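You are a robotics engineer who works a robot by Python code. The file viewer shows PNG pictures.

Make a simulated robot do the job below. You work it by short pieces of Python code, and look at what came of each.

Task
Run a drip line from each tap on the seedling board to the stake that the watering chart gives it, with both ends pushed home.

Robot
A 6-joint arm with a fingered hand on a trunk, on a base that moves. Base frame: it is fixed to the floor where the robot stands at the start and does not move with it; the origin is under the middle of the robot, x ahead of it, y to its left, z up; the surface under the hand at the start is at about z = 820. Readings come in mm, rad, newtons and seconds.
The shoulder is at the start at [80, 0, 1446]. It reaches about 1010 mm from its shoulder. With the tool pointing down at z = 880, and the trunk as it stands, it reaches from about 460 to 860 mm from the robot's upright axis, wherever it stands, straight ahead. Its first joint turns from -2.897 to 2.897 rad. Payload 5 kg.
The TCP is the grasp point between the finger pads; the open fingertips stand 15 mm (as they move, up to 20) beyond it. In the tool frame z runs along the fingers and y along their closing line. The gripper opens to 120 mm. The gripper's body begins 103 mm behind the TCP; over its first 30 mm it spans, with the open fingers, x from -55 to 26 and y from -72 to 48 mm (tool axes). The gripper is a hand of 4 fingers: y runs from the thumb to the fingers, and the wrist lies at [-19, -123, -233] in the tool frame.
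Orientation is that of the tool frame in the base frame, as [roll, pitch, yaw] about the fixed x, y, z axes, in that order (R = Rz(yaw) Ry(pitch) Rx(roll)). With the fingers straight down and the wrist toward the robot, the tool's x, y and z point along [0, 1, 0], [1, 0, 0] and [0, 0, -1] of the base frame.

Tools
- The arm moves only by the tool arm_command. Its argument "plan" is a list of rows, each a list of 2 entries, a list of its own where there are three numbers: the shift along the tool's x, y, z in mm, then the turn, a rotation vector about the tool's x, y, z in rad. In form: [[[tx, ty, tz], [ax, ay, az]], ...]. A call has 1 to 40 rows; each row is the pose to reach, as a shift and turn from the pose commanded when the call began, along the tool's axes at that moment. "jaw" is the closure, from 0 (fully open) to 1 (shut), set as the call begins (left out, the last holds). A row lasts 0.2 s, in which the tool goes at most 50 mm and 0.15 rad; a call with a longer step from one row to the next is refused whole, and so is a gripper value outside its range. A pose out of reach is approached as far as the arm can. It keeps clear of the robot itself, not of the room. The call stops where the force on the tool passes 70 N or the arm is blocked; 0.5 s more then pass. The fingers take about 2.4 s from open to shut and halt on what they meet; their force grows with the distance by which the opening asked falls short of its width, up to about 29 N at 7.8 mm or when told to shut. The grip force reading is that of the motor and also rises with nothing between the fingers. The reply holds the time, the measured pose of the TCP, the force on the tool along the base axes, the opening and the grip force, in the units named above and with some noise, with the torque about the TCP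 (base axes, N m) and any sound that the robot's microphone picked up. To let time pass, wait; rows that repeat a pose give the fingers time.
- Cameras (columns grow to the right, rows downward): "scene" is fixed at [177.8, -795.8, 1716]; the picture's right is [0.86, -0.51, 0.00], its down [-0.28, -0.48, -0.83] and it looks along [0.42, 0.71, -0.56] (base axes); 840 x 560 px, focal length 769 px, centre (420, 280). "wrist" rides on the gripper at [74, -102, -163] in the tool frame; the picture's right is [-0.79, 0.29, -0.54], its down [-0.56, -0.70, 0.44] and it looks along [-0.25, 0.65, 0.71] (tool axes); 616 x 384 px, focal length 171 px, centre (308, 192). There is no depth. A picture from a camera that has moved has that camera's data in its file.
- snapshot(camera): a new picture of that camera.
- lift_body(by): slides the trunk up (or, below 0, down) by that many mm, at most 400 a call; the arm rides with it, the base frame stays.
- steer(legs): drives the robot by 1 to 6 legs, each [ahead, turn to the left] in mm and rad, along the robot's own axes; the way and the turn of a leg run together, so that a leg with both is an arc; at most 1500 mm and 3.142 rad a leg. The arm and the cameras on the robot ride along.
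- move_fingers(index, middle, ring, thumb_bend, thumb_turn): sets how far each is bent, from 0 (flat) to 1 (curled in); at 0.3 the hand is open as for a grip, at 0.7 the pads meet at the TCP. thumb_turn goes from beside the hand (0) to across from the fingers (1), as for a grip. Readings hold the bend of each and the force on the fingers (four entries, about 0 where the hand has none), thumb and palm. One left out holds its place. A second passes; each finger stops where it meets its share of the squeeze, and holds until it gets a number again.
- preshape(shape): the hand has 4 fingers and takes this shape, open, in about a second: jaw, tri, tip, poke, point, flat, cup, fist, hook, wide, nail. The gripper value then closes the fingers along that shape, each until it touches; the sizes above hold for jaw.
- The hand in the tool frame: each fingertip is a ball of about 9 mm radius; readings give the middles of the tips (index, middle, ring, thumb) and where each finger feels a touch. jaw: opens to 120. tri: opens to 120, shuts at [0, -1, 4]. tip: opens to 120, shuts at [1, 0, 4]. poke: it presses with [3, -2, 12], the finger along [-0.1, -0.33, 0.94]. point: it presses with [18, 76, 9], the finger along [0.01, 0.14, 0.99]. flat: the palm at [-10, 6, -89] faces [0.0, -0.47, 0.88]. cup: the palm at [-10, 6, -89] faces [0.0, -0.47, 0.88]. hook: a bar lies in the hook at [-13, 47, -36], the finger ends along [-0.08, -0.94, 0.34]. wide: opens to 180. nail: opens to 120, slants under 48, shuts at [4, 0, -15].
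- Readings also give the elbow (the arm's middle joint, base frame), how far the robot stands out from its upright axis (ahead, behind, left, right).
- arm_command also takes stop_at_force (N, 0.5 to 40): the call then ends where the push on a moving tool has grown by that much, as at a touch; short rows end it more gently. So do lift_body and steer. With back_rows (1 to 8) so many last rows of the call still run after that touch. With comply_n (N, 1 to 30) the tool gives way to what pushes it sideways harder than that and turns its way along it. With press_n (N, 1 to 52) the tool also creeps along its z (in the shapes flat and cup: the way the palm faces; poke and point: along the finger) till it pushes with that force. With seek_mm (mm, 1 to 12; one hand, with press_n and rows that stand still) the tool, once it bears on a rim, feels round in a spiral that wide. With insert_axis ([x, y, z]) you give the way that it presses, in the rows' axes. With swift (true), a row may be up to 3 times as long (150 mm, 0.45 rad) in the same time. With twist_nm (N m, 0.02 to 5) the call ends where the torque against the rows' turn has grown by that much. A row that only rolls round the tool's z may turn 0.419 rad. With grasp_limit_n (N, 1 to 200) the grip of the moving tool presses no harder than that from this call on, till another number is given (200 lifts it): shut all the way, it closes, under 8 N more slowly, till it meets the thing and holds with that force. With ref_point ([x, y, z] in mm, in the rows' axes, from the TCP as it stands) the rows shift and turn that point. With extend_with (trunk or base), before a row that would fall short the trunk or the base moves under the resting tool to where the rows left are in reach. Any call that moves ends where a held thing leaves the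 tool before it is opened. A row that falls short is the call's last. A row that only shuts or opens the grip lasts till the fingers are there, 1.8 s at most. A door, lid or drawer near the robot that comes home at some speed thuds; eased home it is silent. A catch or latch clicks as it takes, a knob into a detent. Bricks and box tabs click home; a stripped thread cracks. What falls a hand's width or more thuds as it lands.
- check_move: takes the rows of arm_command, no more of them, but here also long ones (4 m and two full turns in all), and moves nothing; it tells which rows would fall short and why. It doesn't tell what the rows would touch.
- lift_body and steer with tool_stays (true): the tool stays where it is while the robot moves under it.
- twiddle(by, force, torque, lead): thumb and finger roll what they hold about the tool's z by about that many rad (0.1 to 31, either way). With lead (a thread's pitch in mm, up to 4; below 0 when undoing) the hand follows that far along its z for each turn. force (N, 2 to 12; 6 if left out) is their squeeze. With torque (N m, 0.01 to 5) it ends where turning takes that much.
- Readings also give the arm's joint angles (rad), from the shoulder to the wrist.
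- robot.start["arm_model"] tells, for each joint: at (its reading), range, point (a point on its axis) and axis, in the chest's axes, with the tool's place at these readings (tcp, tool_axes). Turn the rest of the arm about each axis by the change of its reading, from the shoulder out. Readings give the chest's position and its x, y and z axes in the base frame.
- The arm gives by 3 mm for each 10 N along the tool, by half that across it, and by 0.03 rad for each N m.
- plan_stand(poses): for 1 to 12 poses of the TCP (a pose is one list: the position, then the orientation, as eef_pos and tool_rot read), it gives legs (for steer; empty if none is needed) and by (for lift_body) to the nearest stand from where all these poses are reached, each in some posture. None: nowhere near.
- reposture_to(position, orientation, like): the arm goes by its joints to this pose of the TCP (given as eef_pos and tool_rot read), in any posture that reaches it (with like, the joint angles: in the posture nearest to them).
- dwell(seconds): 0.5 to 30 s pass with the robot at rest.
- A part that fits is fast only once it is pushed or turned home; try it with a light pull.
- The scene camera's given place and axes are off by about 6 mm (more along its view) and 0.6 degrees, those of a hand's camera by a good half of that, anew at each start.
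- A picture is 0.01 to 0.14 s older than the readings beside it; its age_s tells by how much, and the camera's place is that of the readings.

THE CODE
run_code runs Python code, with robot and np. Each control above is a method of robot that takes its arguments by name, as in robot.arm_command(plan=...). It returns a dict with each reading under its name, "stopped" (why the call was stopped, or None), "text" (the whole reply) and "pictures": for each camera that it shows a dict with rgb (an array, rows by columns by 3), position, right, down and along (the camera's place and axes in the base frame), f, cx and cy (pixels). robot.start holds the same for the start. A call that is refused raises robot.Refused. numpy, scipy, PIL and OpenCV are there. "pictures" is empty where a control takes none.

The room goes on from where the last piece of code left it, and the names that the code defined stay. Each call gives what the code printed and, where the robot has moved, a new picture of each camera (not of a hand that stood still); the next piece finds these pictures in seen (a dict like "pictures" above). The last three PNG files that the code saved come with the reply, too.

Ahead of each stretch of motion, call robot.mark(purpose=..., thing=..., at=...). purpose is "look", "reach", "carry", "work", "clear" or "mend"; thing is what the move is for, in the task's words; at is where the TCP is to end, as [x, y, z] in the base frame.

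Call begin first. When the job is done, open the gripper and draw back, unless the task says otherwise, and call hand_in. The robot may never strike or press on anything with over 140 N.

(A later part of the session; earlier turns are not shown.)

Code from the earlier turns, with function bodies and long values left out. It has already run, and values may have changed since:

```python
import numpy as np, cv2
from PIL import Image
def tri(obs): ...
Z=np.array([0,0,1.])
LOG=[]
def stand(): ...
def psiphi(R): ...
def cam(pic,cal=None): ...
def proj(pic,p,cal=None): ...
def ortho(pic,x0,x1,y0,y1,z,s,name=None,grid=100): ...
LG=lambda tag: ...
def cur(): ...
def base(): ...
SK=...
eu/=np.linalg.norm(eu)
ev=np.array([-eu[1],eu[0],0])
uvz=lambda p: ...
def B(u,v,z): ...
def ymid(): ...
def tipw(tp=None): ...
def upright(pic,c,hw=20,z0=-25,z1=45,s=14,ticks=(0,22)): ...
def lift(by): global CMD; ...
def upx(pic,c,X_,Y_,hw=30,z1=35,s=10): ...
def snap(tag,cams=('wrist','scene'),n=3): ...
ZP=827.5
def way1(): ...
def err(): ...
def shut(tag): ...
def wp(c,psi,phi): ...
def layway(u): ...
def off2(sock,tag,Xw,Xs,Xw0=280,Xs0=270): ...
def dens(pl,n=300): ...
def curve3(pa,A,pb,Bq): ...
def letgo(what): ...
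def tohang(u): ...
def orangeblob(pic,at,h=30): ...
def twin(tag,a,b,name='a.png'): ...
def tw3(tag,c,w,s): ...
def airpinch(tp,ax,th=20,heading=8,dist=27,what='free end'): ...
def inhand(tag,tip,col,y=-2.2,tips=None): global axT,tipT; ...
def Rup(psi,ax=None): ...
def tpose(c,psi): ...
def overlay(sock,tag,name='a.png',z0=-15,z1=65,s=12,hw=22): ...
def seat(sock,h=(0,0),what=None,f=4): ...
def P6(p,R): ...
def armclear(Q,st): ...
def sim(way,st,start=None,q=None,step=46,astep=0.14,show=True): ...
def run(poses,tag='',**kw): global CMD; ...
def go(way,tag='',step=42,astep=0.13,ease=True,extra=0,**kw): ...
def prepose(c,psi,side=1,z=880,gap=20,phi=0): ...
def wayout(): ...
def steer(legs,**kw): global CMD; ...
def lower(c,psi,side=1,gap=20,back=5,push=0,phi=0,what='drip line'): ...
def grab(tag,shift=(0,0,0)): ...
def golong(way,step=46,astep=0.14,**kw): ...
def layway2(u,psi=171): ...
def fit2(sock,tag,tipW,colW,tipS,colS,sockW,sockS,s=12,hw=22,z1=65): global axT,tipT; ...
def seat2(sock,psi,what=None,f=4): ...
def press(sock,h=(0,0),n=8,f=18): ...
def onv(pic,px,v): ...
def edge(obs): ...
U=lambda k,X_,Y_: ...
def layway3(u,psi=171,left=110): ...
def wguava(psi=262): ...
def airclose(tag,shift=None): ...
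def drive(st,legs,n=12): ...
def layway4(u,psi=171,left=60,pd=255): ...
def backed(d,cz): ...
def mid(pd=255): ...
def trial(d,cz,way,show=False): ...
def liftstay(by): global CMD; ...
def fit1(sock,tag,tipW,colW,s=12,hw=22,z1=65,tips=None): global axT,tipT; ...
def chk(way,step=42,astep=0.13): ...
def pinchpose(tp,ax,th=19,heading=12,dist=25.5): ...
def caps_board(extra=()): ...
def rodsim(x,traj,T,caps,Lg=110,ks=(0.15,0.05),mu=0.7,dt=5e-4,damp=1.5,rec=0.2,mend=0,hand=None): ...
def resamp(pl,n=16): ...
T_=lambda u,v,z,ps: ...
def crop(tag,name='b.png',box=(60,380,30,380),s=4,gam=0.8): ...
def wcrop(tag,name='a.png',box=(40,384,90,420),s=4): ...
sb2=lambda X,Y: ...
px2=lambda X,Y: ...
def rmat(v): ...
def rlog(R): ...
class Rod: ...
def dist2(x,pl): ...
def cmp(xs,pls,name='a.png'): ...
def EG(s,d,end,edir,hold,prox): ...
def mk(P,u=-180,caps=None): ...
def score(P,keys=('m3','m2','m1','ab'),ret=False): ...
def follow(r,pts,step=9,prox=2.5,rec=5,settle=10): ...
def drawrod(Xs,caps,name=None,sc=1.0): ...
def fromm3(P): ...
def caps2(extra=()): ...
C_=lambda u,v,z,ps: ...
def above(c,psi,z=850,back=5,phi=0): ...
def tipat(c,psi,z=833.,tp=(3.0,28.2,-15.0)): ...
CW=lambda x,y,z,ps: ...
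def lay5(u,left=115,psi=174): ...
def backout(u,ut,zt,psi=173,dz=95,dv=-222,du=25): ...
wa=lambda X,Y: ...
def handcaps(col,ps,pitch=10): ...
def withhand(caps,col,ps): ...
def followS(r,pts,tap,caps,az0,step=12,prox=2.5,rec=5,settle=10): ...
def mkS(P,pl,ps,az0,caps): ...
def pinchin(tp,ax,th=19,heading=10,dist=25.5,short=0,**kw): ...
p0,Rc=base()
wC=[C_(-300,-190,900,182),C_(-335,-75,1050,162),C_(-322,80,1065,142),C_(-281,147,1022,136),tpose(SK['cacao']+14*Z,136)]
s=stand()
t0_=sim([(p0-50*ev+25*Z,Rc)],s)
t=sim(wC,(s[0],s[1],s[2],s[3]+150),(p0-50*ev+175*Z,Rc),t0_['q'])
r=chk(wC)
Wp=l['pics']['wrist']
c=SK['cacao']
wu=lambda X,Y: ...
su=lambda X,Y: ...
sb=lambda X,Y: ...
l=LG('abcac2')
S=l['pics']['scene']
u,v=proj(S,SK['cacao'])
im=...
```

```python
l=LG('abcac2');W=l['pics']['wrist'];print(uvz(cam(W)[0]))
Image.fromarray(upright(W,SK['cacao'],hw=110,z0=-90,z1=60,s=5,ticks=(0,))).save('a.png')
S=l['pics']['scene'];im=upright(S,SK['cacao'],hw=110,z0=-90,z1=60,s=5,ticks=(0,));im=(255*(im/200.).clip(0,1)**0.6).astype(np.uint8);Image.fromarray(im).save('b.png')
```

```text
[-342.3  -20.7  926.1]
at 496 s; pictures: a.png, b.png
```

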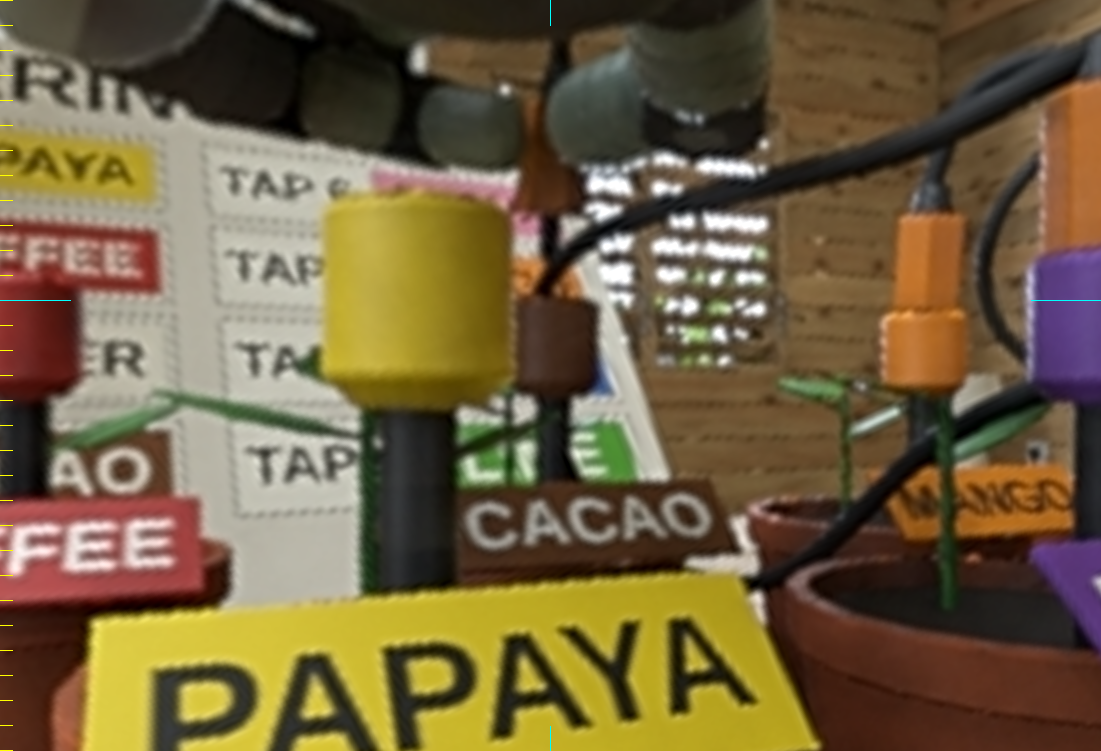

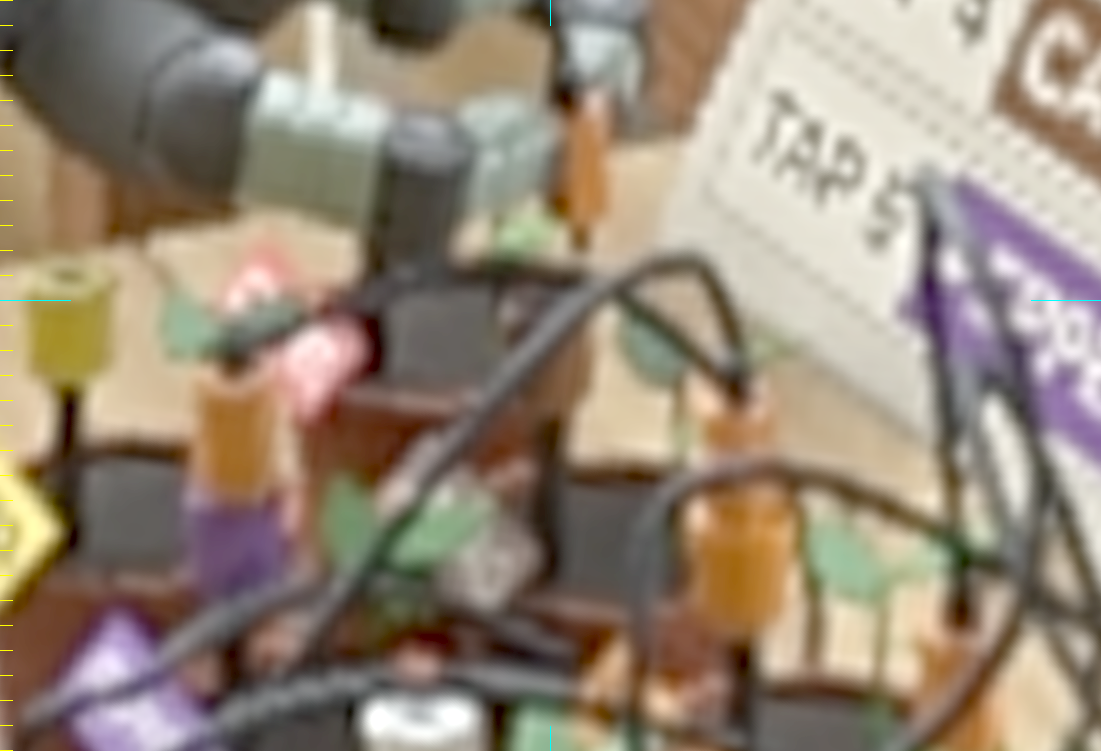

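```python
c=SK['cacao']
Wp=np.array([(1090,52),(1000,102),(900,147),(800,178),(700,200),(620,226),(570,260),(542,295),(538,340),(545,400),(560,445),(575,480)],float)
Sp=np.array([(232,350),(300,315),(350,297),(400,281),(440,273),(480,270),(520,271),(560,277),(590,286),(620,300),(650,320),(680,345),(710,370),(740,395)],float)
from scipy.interpolate import PchipInterpolator as PC
t=np.linspace(0,len(Wp)-1,400);Wd=PC(np.arange(len(Wp)),Wp)(t)
for s_ in Sp:
    o=[]
    for w_ in Wd:
        p,e=tri([upx(W,c,w_[0],w_[1],110,60,5),upx(S,c,s_[0],s_[1],110,60,5)])
        o.append((np.abs(e).sum(),uvz(p),w_))
    es=np.array([x[0] for x in o]);idx=[i for i in range(len(es)) if (i==0 or es[i]<=es[i-1]) and (i==len(es)-1 or es[i]<es[i+1]) and es[i]<3]
    print(s_,[(np.round(o[i][1]).tolist(),np.round(o[i][2]).tolist(),round(es[i],1)) for i in idx[:3]])
print(uvz(c))
```

```text
[232. 350.] [([-252.0, 77.0, 959.0], [924.0, 138.0], np.float64(1.4)), ([-252.0, 77.0, 959.0], [918.0, 140.0], np.float64(1.5)), ([-254.0, 77.0, 958.0], [907.0, 144.0], np.float64(1.6))]
[300. 315.] [([-221.0, 79.0, 976.0], [1085.0, 55.0], np.float64(2.5)), ([-222.0, 79.0, 976.0], [1078.0, 59.0], np.float64(2.6)), ([-223.0, 80.0, 975.0], [1071.0, 63.0], np.float64(2.8))]
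[350. 297.] [([-268.0, 108.0, 956.0], [698.0, 201.0], np.float64(0.1)), ([-269.0, 108.0, 956.0], [690.0, 203.0], np.float64(0.1)), ([-270.0, 109.0, 955.0], [683.0, 205.0], np.float64(0.2))]
[400. 281.] [([-277.0, 122.0, 953.0], [609.0, 232.0], np.float64(0.1)), ([-278.0, 123.0, 952.0], [600.0, 237.0], np.float64(0.2)), ([-279.0, 123.0, 952.0], [597.0, 239.0], np.float64(0.3))]
[440. 273.] [([-272.0, 129.0, 955.0], [619.0, 227.0], np.float64(0.2)), ([-274.0, 129.0, 954.0], [609.0, 232.0], np.float64(0.3)), ([-274.0, 130.0, 954.0], [604.0, 234.0], np.float64(0.5))]
[480. 270.] [([-264.0, 134.0, 958.0], [644.0, 216.0], np.float64(0.0)), ([-267.0, 135.0, 957.0], [630.0, 222.0], np.float64(0.1)), ([-271.0, 137.0, 955.0], [603.0, 235.0], np.float64(0.0))]
[520. 271.] [([-253.0, 138.0, 962.0], [686.0, 204.0], np.float64(0.1)), ([-254.0, 138.0, 962.0], [678.0, 206.0], np.float64(0.2)), ([-256.0, 139.0, 961.0], [671.0, 208.0], np.float64(0.4))]
[560. 277.] [([-239.0, 141.0, 966.0], [740.0, 191.0], np.float64(0.1)), ([-240.0, 141.0, 966.0], [734.0, 192.0], np.float64(0.2)), ([-241.0, 141.0, 966.0], [729.0, 193.0], np.float64(0.4))]
[590. 286.] [([-171.0, 118.0, 996.0], [1090.0, 52.0], np.float64(1.3)), ([-172.0, 118.0, 996.0], [1085.0, 55.0], np.float64(1.4)), ([-174.0, 119.0, 995.0], [1076.0, 61.0], np.float64(1.6))]
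[620. 300.] [([-181.0, 128.0, 989.0], [1014.0, 95.0], np.float64(0.1)), ([-186.0, 130.0, 986.0], [985.0, 110.0], np.float64(0.2)), ([-187.0, 131.0, 985.0], [979.0, 112.0], np.float64(0.3))]
[650. 320.] [([-194.0, 140.0, 979.0], [921.0, 139.0], np.float64(2.7)), ([-197.0, 141.0, 978.0], [904.0, 145.0], np.float64(2.9)), ([-270.0, 173.0, 939.0], [538.0, 334.0], np.float64(0.0))]
[680. 345.] [([-268.0, 179.0, 934.0], [539.0, 359.0], np.float64(0.1))]
[710. 370.] [([-265.0, 184.0, 929.0], [542.0, 380.0], np.float64(0.1))]
[740. 395.] [([-263.0, 190.0, 924.0], [545.0, 399.0], np.float64(0.1))]
[-275.2  153.7  944.4]
at 496 s; pictures: none, as the robot has not moved
```

```python
fit2('cacao','abcac2',(264,672),(278,285),866,856,283,790)
c=SK['cacao'];print(uvz(tipw())-uvz(c),err())
K=lambda du,dv,dz,ps=136:tpose(c+du*eu+dv*ev+dz*Z,ps)
way=[K(-7,2,8),K(-10,0,4),K(-9,0,1.5),K(0,0,1.5),K(13,0,1.5)]
sim(way,stand(),step=5);chk(way,step=5)
print(psiphi(cur()[1]),psiphi(way[0][1]))
```

```text
tip off [6.6 0.1 9. ] lean 2.6 tipT [30.3 -3.3 -7.1] pitch 9.3 side -3.4
[0.8 6.5 9. ] [ 3.5 -0.6 -3.3]
rows 9 margin 0.49 maxjump 0.05 elbow z 1022 wrist z 1025 end q [-0.65, 1.0, 0.0, 0.7, -1.35, -0.91, -0.08]
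   clearance 24 [-369.  -73. 1028.]
every row is in reach
fingertips at the last pose, as now bent (base frame): [[619.0, 840.0, 970.0], [572.0, 866.0, 994.0], [567.0, 866.0, 1017.0], [599.0, 823.0, 970.0]]
(np.float64(135.803171954317), np.float64(-80.95879841661312)) (np.float64(136.0), np.float64(-80.66872104528275))
at 496 s; pictures: scene, wrist
```

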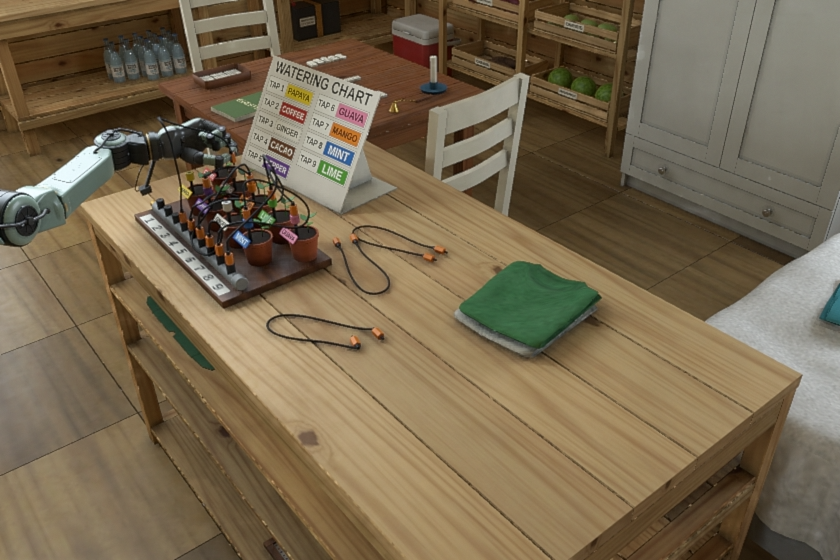

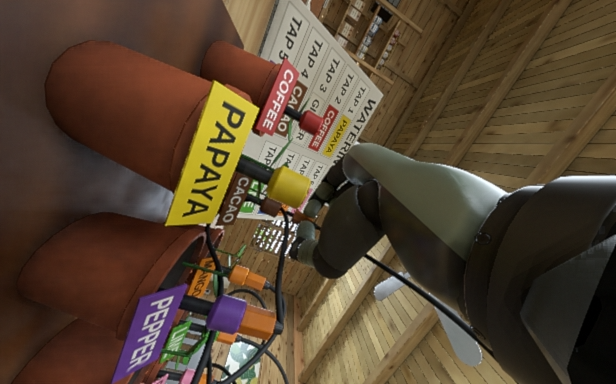

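```python
e=err().copy()
KE=lambda du,dv,dz,ps=136:(K(du,dv,dz,ps)[0]-e,K(du,dv,dz,ps)[1])
robot.mark(purpose='work',thing='drip line 4: move line 5 off the cacao stake',at=[float(v) for v in K(13,0,1.5)[0]])
go([KE(-7,3,9),KE(-11,0,6),KE(-11,0,2)],step=6,ease=False,stop_at_force=3)
snap('nud0');print(uvz(tipw())-uvz(c));overlay('cacao','nud0',z0=-20,z1=60)
```

```text
rows 4 margin 0.52 maxjump 0.06 elbow z 1044 wrist z 1028 end q [-0.68, 1.07, 0.0, 0.55, -1.41, -0.92, 0.01]
t 497.6 pos [616.7 848.2 975.3] psi,phi 135.9 -80.6 F [0.3, 0.1, -0.7] T [-0.01, 0.01, -0.01] w 4.9 gf 29.0 ff [27.3, 0.0, 0.0, 0.0, 24.3, 0.1] stopped None
  tips [4.6, 9.5, -14.3] [4.0, -16.7, -16.8] q [-0.679, 1.089, 0.0, 0.501, -1.44, -0.918, 0.054] chest z 1210.5
  | touch: [[2.3, 4.0, -8.7], -, -, [4.6, -10.3, -12.1]]
  | joints allow a turn about the tool's z of: [0.175, -0.349]
  err [ 2.   0.7 -3.3] [0.  0.  0.1]
[-10.8  -1.5   2.7]
at 498 s; pictures: scene, wrist, a.png
```

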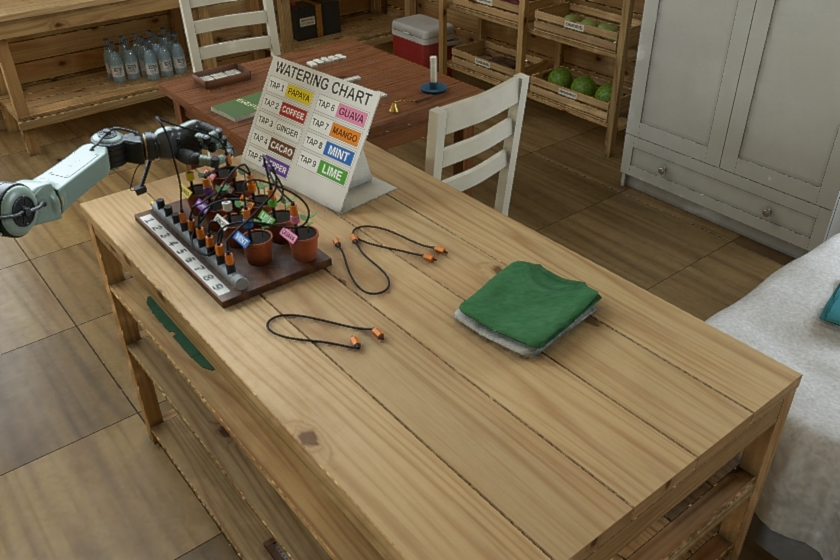

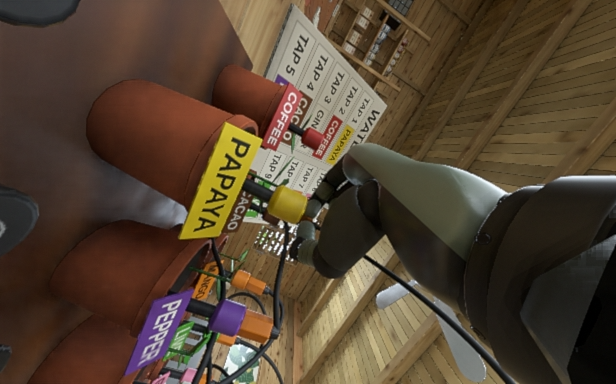

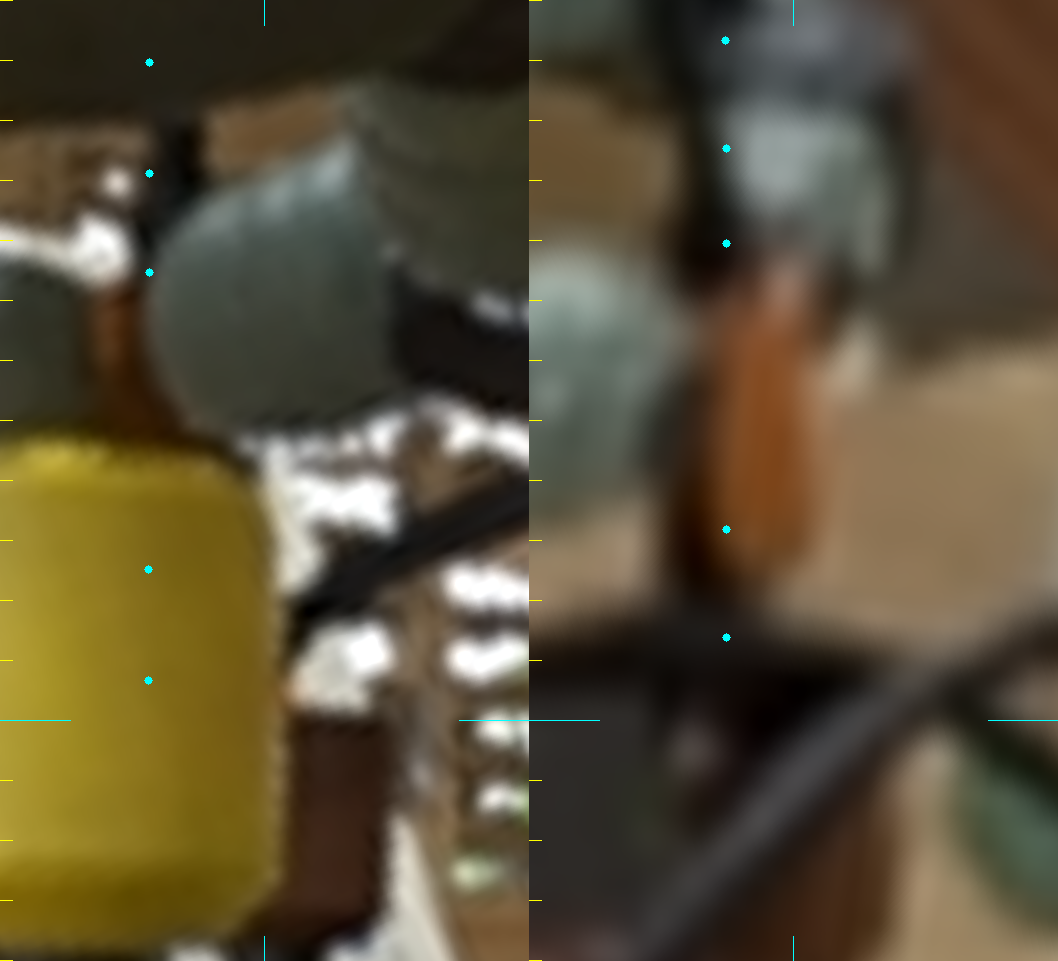

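```python
e=err().copy()
go([KE(-7,0,1.3),KE(2,1,1.3),KE(16,1,1.3)],step=6,ease=False,stop_at_force=3)
snap('nud1');print(uvz(tipw())-uvz(c));overlay('cacao','nud1',z0=-20,z1=60)
W=LG('nud1')['pics']['wrist'];S=LG('nud1')['pics']['scene']
Image.fromarray(upright(W,SK['cacao'],hw=110,z0=-90,z1=60,s=5,ticks=(0,))).save('b.png')
im=upright(S,SK['cacao'],hw=110,z0=-90,z1=60,s=5,ticks=(0,));im=(255*(im/200.).clip(0,1)**0.6).astype(np.uint8);Image.fromarray(im).save('c.png')
```

```text
rows 5 margin 0.54 maxjump 0.07 elbow z 1019 wrist z 1027 end q [-0.65, 0.99, 0.0, 0.72, -1.34, -0.91, -0.1]
t 499.1 pos [621.6 818.8 974. ] psi,phi 136.0 -80.6 F [1.0, 0.3, 0.2] T [0.0, -0.04, 0.02] w 4.9 gf 29.2 ff [27.5, 0.0, 0.1, 0.1, 24.4, 0.0] stopped None
  tips [4.6, 9.5, -14.3] [4.0, -16.7, -16.8] q [-0.648, 0.993, 0.0, 0.698, -1.354, -0.904, -0.08] chest z 1210.5
  | touch: [[1.7, 4.0, -9.5], -, -, [4.4, -9.5, -12.1]]
  | joints allow a turn about the tool's z of: [0.349, -0.698]
  err [ 0.7 -2.6 -3.2] [-0.   0.1  0.1]
[16.   1.3  0.1]
at 499 s; pictures: scene, wrist, a.png, b.png, c.png
```

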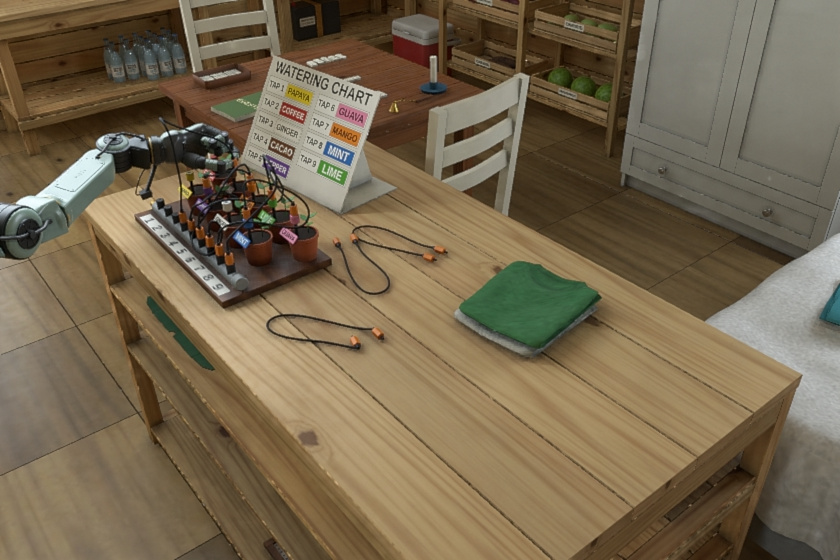

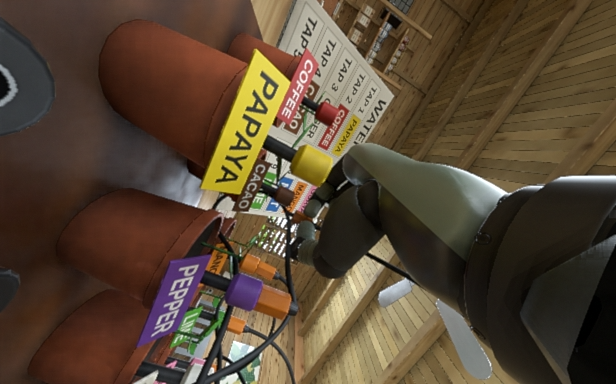

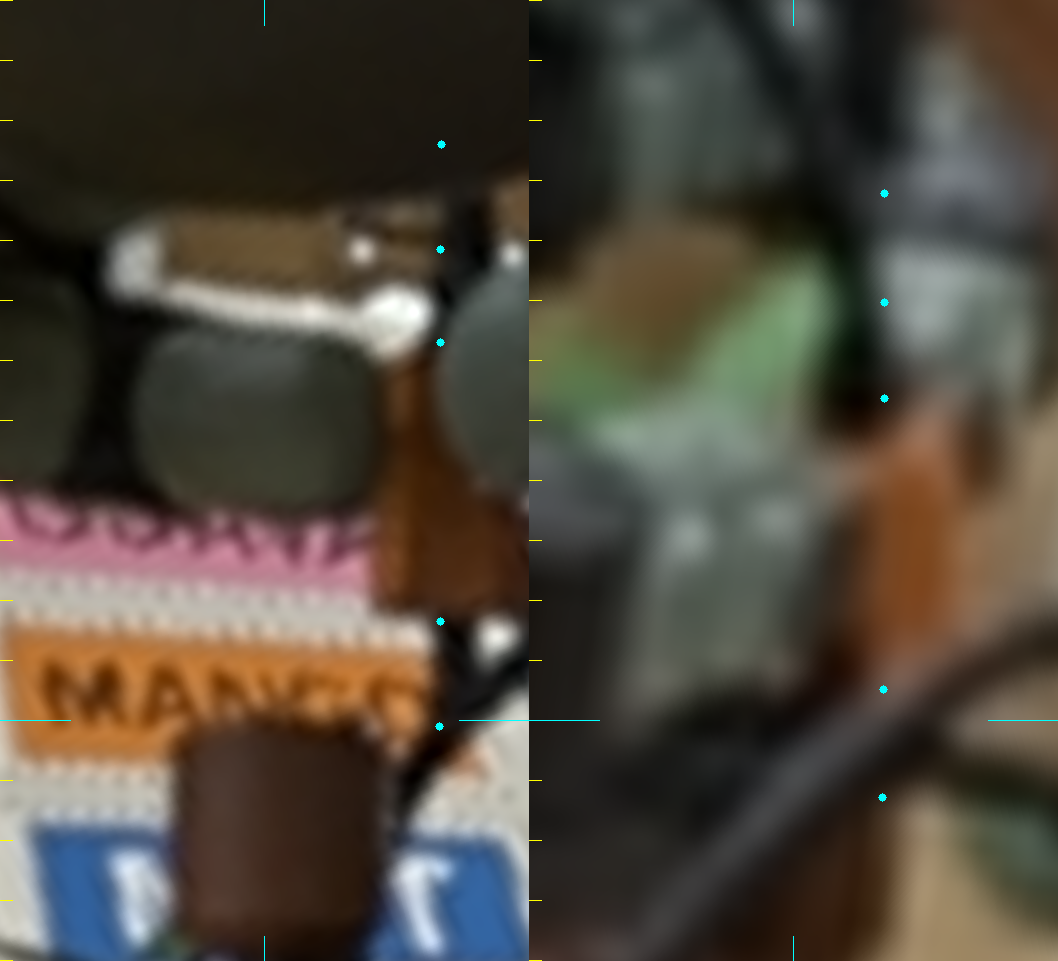

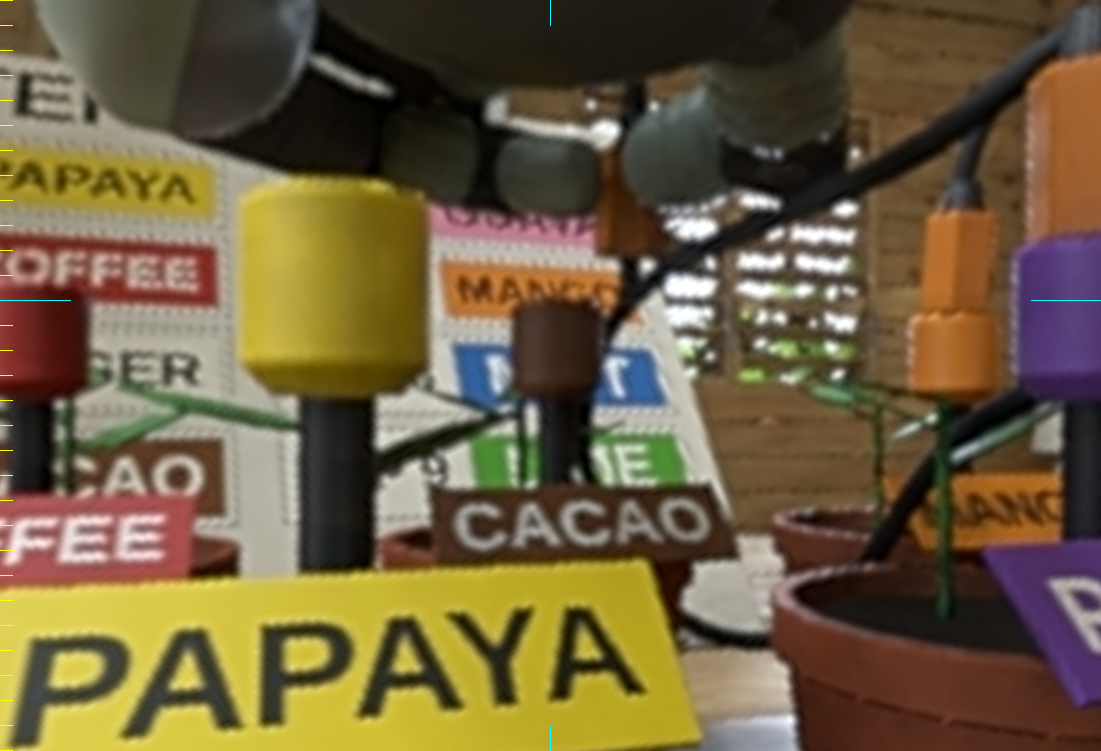

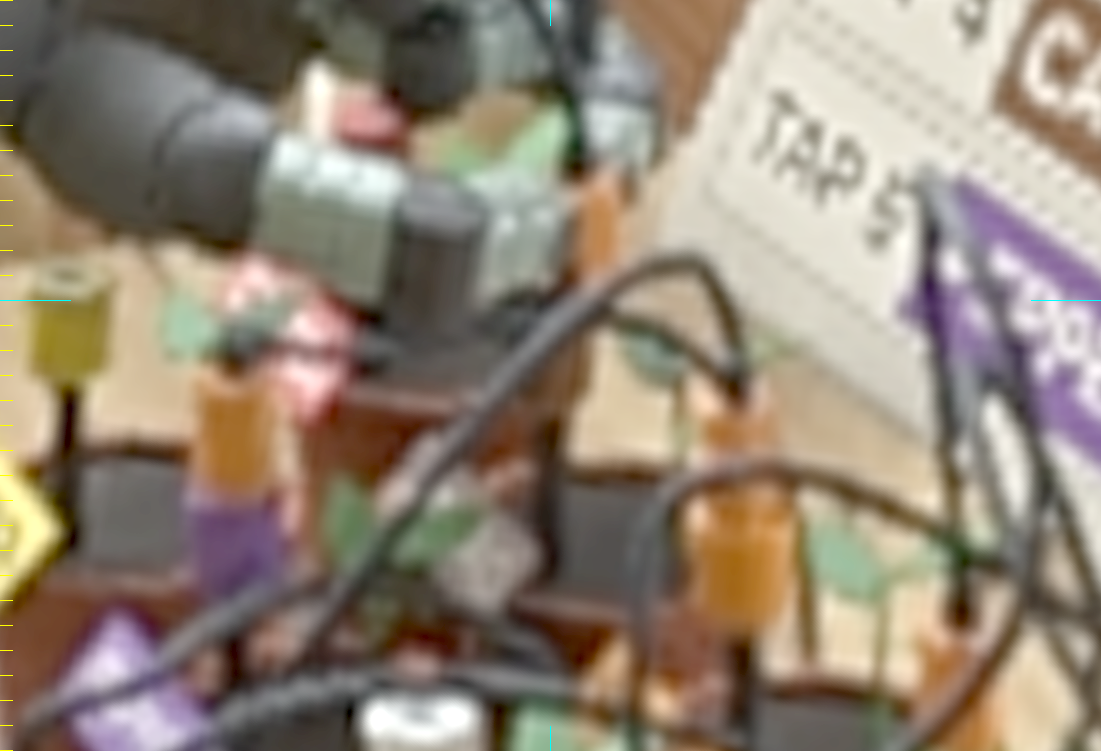

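```python
e=err().copy()
way=[KE(30,2,0.5),KE(24,1,2.5),KE(10,0,4),KE(0,0,4)]
t=sim(way,stand(),step=8)
robot.mark(purpose='work',thing='drip line 4: move line 5 off the cacao stake',at=[float(v) for v in K(0,0,4)[0]])
go(way,step=8,ease=False,stop_at_force=4)
snap('nud2');print(uvz(tipw())-uvz(c));overlay('cacao','nud2',z0=-20,z1=60)
W=LG('nud2')['pics']['wrist'];S=LG('nud2')['pics']['scene']
Image.fromarray(upright(W,SK['cacao'],hw=110,z0=-90,z1=60,s=5,ticks=(0,))).save('b.png')
im=upright(S,SK['cacao'],hw=110,z0=-90,z1=60,s=5,ticks=(0,));im=(255*(im/200.).clip(0,1)**0.6).astype(np.uint8);Image.fromarray(im).save('c.png')
```

```text
rows 7 margin 0.60 maxjump 0.05 elbow z 1008 wrist z 1024 end q [-0.67, 1.03, 0.0, 0.64, -1.38, -0.92, -0.05]
   clearance 23 [-348.  -76. 1024.]
rows 6 margin 0.60 maxjump 0.06 elbow z 1007 wrist z 1027 end q [-0.67, 1.03, 0.0, 0.64, -1.38, -0.92, -0.05]
t 501.2 pos [619.2 837.6 978.5] psi,phi 135.9 -80.8 F [-0.3, 0.5, -0.3] T [-0.02, -0.03, 0.01] w 4.5 gf 29.1 ff [28.3, 0.0, 0.1, 0.0, 25.1, 0.1] stopped None
  tips [4.6, 9.5, -14.3] [3.1, -15.0, -15.9] q [-0.667, 1.045, 0.0, 0.599, -1.396, -0.915, -0.019] chest z 1210.5
  | touch: [[2.4, 4.7, -9.6], -, -, [3.4, -8.8, -11.5]]
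  | joints allow a turn about the tool's z of: [0.175, -0.524]
  err [ 1.8  0.4 -2.7] [ 0.1 -0.1  0.1]
[-0.8 -0.1  5.3]
at 501 s; pictures: scene, wrist, a.png, b.png, c.png
```

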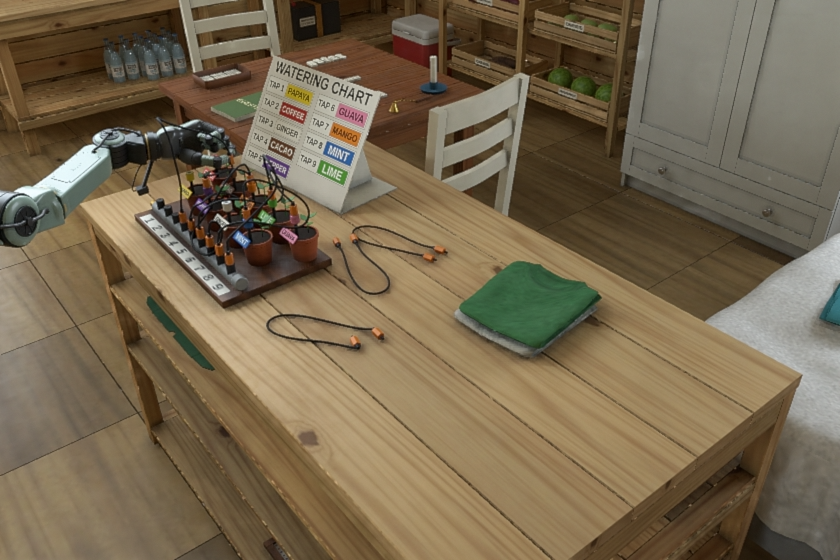

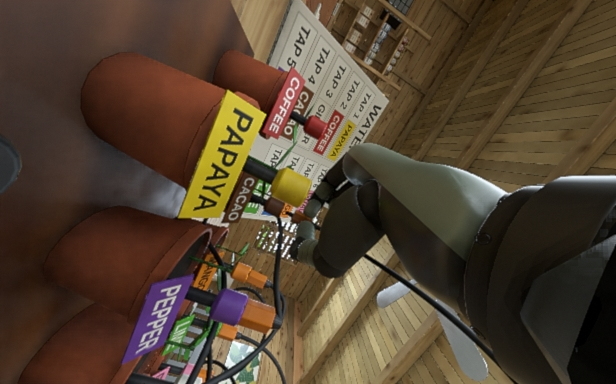

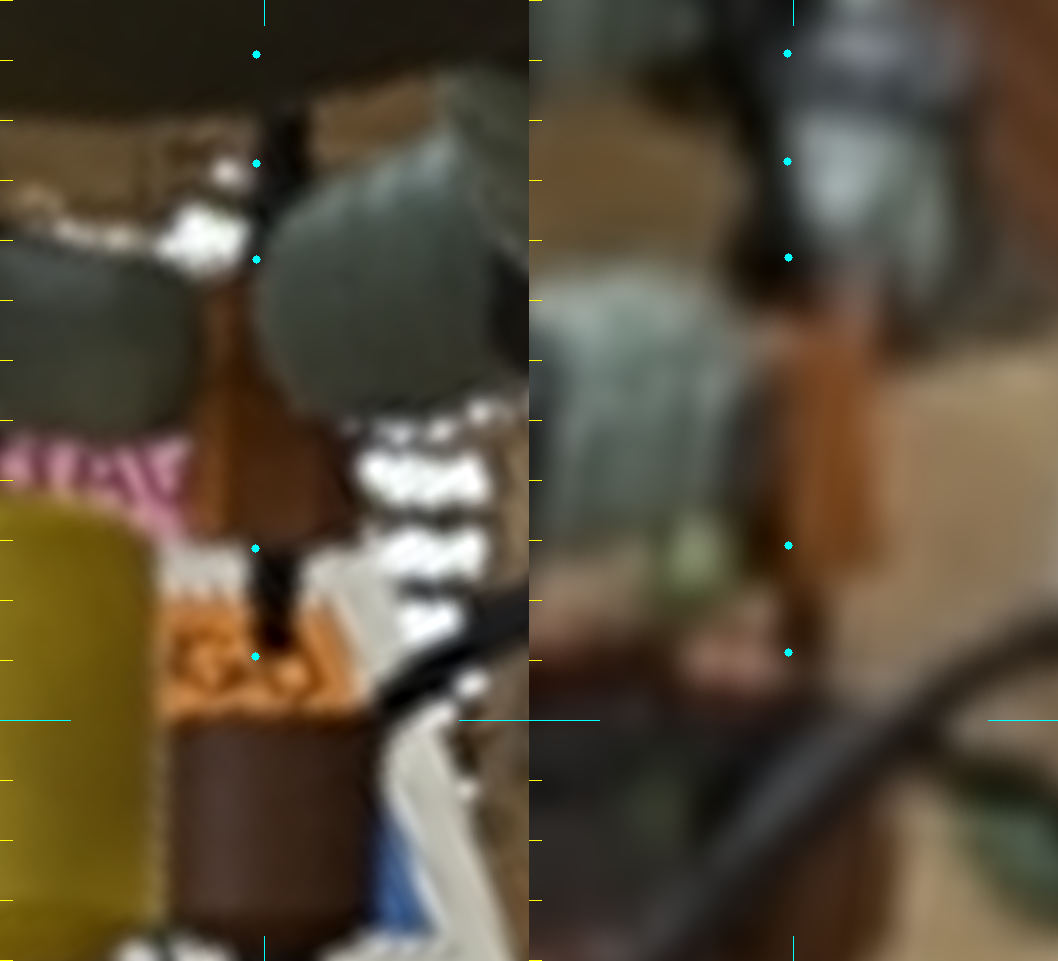

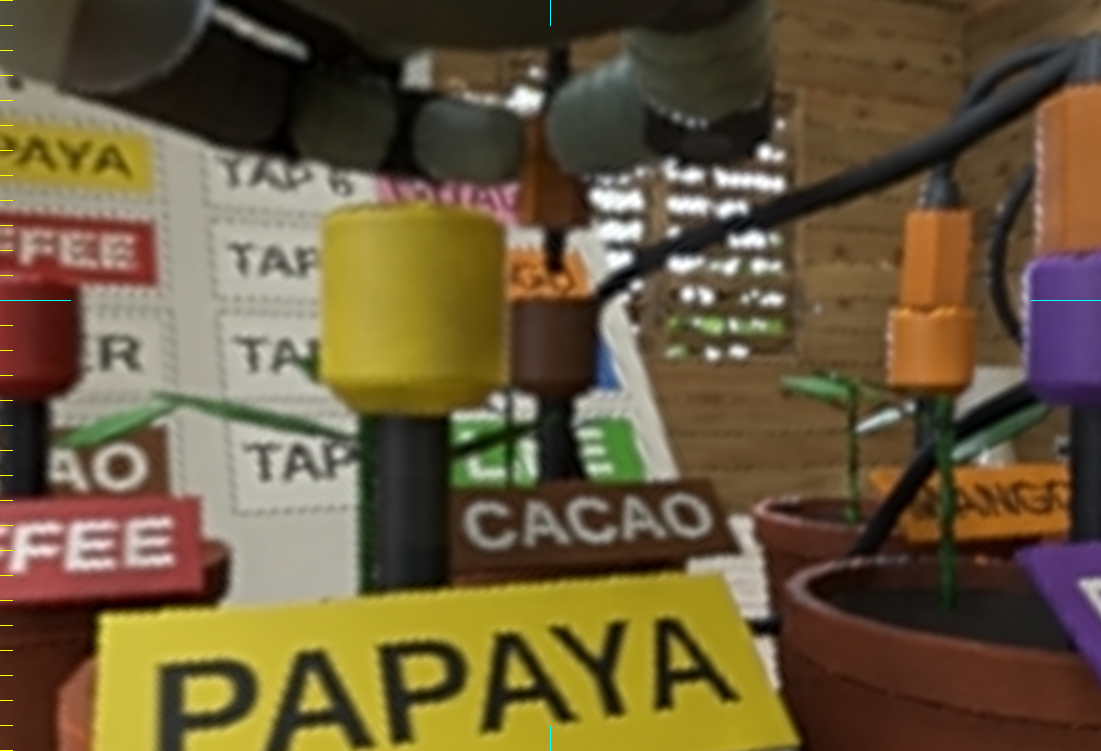

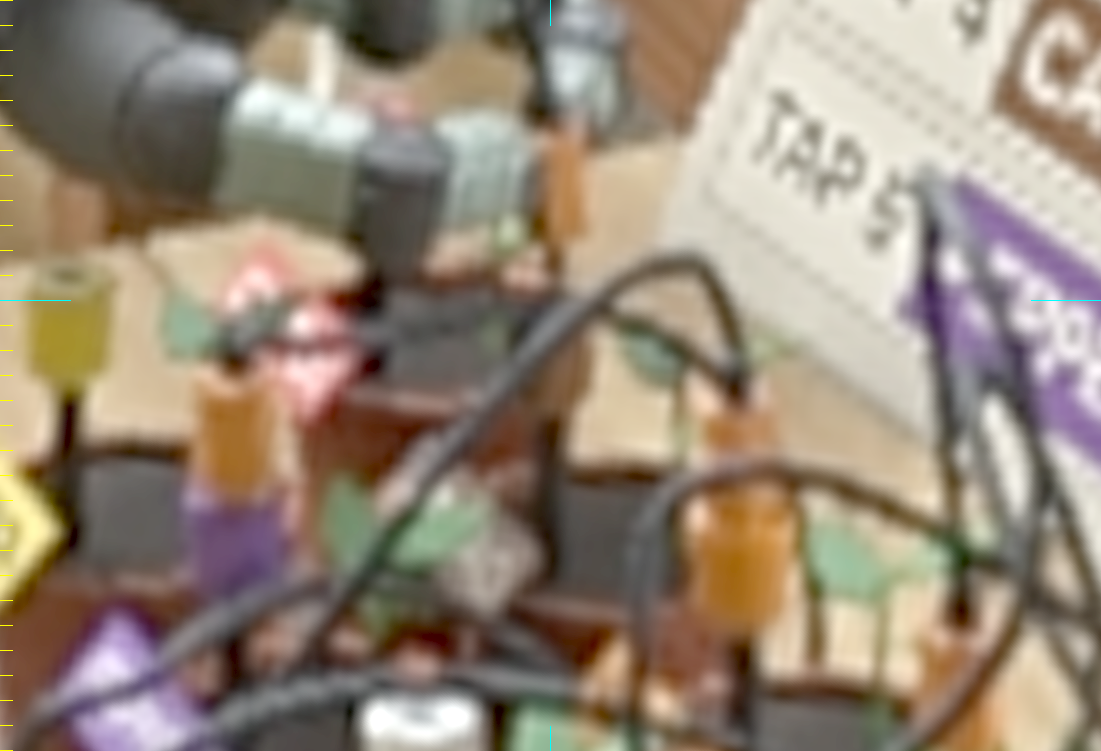

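```python
fit2('cacao','nud2',(277,648),(282,265),806,808,279,790,z1=60)
seat2('cacao',136,'drip line 4 into the cacao stake')
snap('incac');overlay('cacao','incac',z0=-20,z1=60)
```

```text
tip off [ 1.3 -0.1  6. ] lean 0.8 tipT [29.3 -2.9 -5.5] pitch 8.7 side -3.1
rows 6 margin 0.54 maxjump 0.03 elbow z 1036 wrist z 1013 end q [-0.67, 1.04, 0.0, 0.57, -1.43, -0.91, 0.01]
t 502.7 pos [618.9 839.  970.6] psi,phi 135.9 -81.2 F [-1.3, 0.4, -2.3] T [-0.04, 0.01, -0.01] w 4.4 gf 29.2 ff [28.0, 0.0, 0.1, 0.0, 26.5, 0.0] stopped stopped in row 5: the force on the tool changed by as much as was asked; the commanded pose now lies on the row's line, as far along as the tool got
  tips [4.6, 9.5, -14.3] [3.1, -16.8, -16.4] q [-0.668, 1.052, 0.0, 0.559, -1.426, -0.911, 0.016] chest z 1210.4
  | touch: [[1.8, 3.0, -9.1], -, -, [3.4, -9.9, -11.9]]
  | joints allow a turn about the tool's z of: [0.175, -0.524]
  | stopped in row 5: the force on the tool changed by as much as was asked; the commanded pose now lies on the row's line, as far along as the tool got
tip rel [ 0.8  1.8 -2.1] axis [-0.0, 0.0, -1.0]
at 503 s; pictures: scene, wrist, a.png
```

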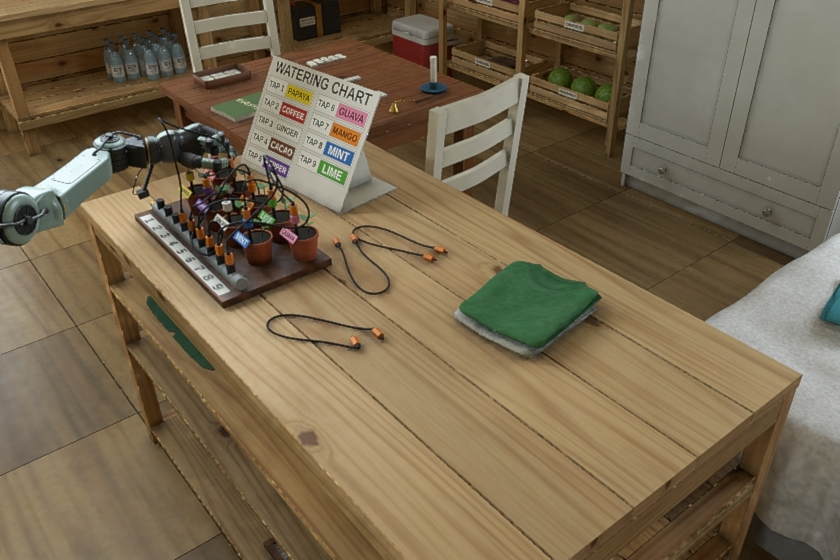

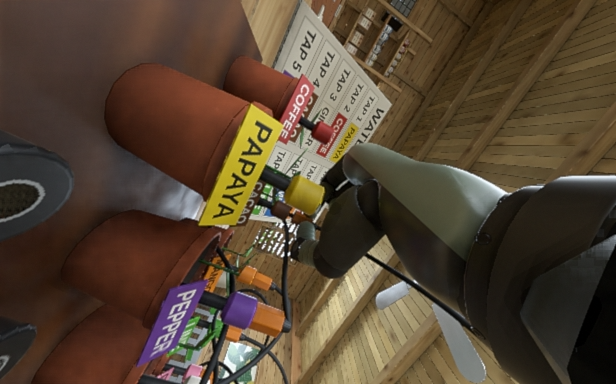

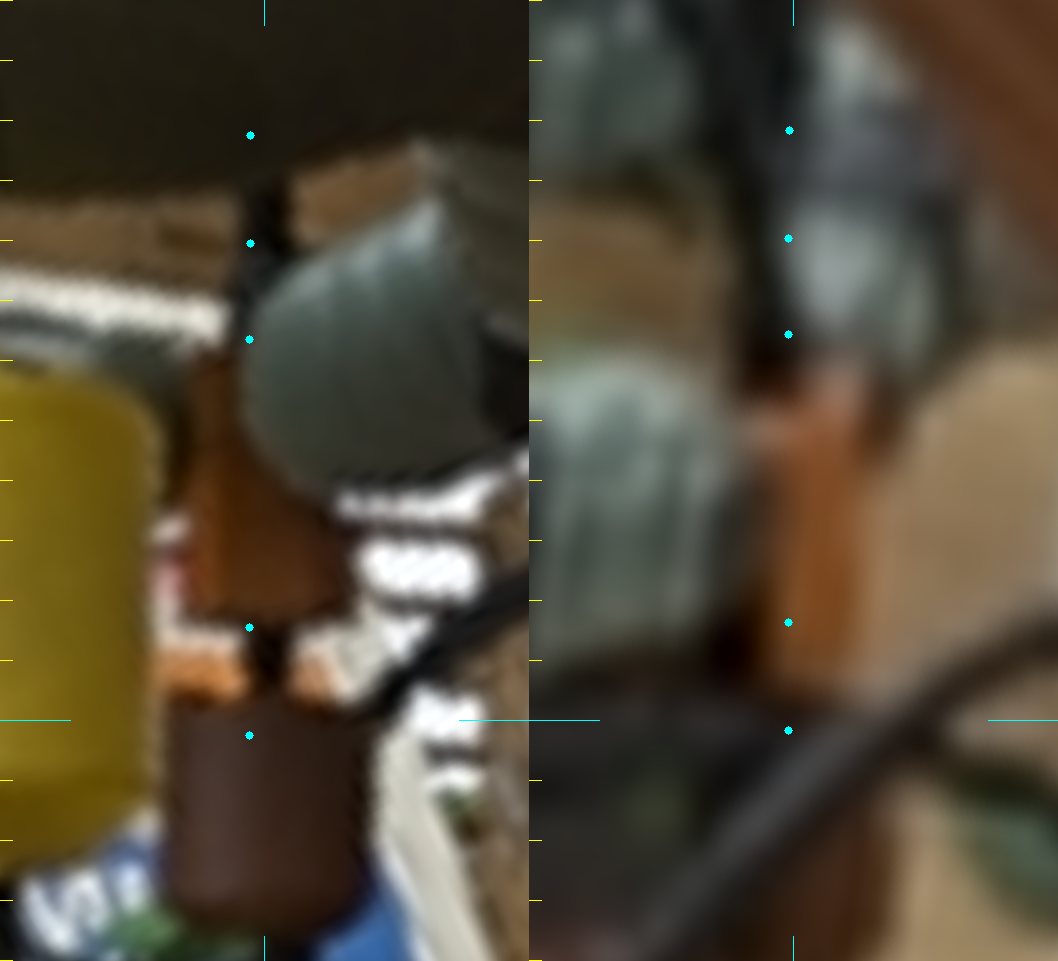

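```python
ok=press('cacao')
snap('pcac');overlay('cacao','pcac',z0=-20,z1=60)
```

```text
rows 8 margin 0.54 maxjump 0.01 elbow z 1041 wrist z 1020 end q [-0.67, 1.05, 0.0, 0.57, -1.42, -0.91, 0.0]
t 504.7 pos [618.8 839.4 961.4] psi,phi 136.1 -81.2 F [-0.9, -0.8, 15.7] T [0.15, 0.1, 0.06] w 2.7 gf 29.1 ff [28.1, 0.1, 0.0, 0.1, 24.8, 0.1] stopped None
  tips [5.2, 9.8, -13.7] [0.4, -16.0, -16.1] q [-0.668, 1.075, 0.0, 0.476, -1.475, -0.901, 0.098] chest z 1212.2
  | mean force: [-0.82, 0.67, 9.61]
  | touch: [[1.8, 4.2, -8.5], -, -, [2.0, -9.6, -9.7]]
  | joints allow a turn about the tool's z of: [0.175, -0.349]
  | heard: snap
tip rel [  0.8   2.4 -11.3] SNAP
at 505 s; pictures: scene, wrist, a.png
```

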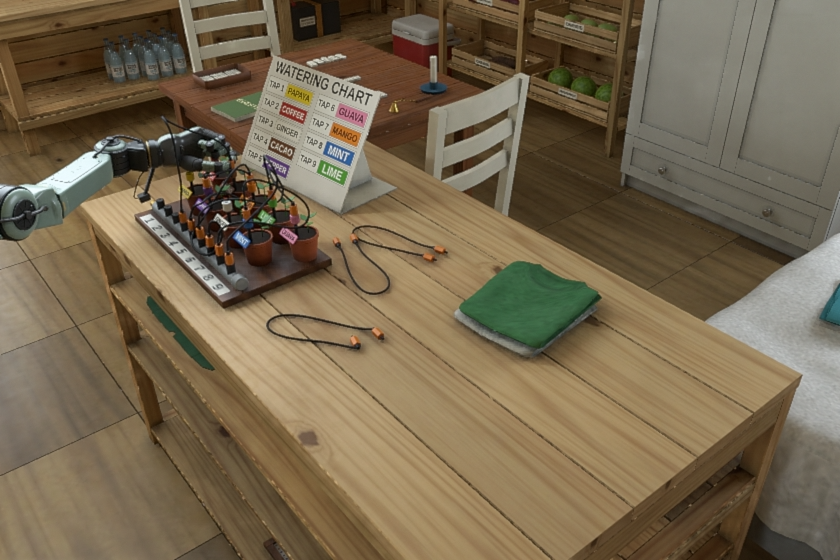

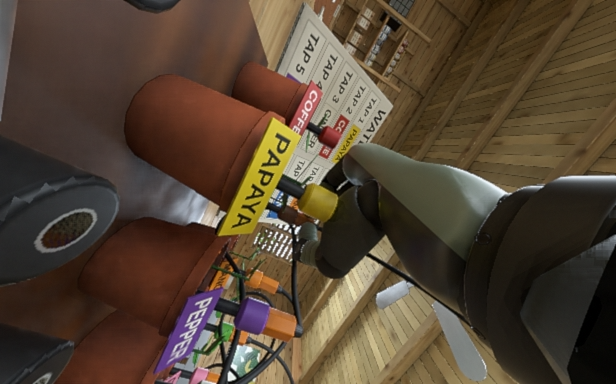

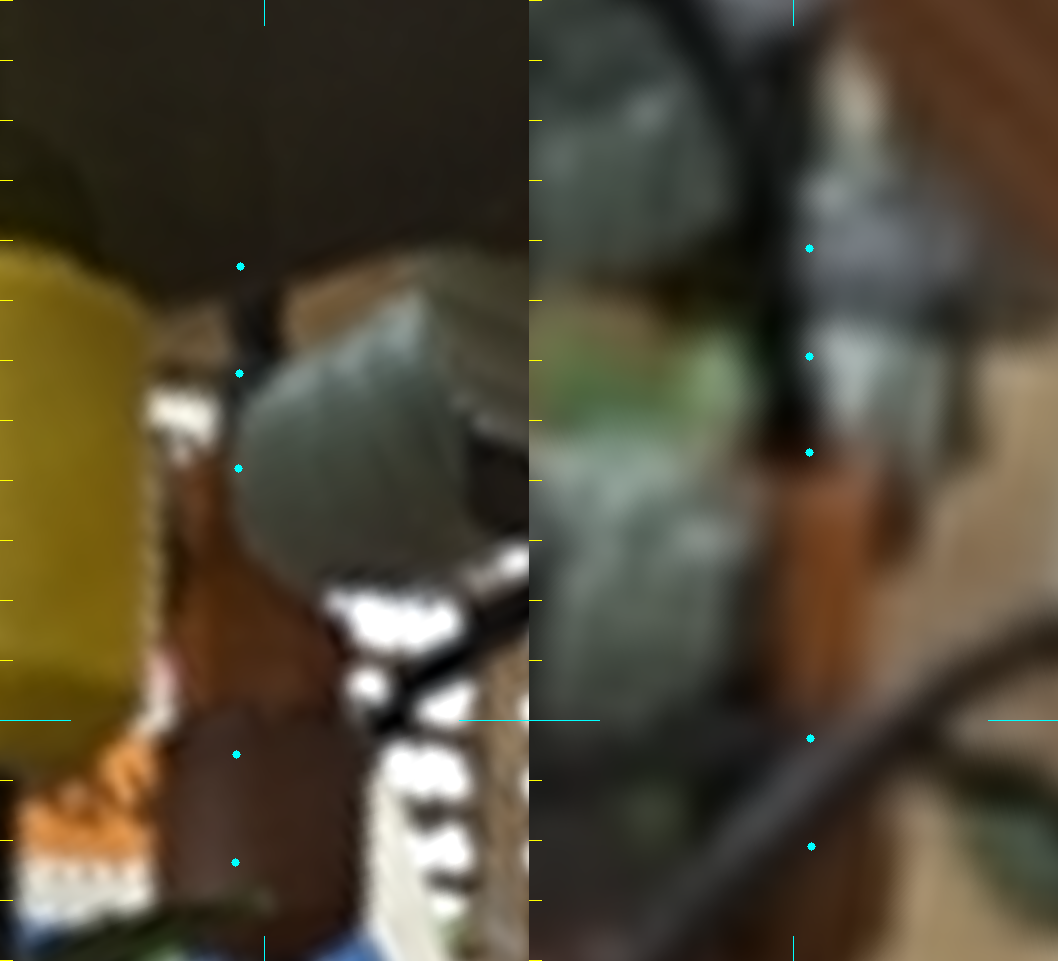

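```python
R=cur()[1];print('tool axes in board frame',np.round(np.array([[R[:,i]@eu,R[:,i]@ev,R[2,i]] for i in range(3)]),2), uvz(cur()[0]),eu,ev,B(0,0,0))
snap('tb',cams=('scene',),n=5);S=LOG[-1]['pics']['scene']
ortho(S,440,1020,150,720,ZP-4,2,'a.png',grid=50)
ortho(S,570,730,180,320,ZP,7,'b.png',grid=10)
crop('pcac','c.png',box=(90,260,110,330),s=5)
```

```text
tool axes in board frame [[-0.2 -0.1 -1. ]
 [-0.6  0.8  0.1]
 [ 0.8  0.6 -0.1]] [-269.8  163.1  961. ] [ 0.1 -1.   0. ] [1.  0.1 0. ] [496.1 549.2   0. ]
at 505 s; pictures: a.png, b.png, c.png
```

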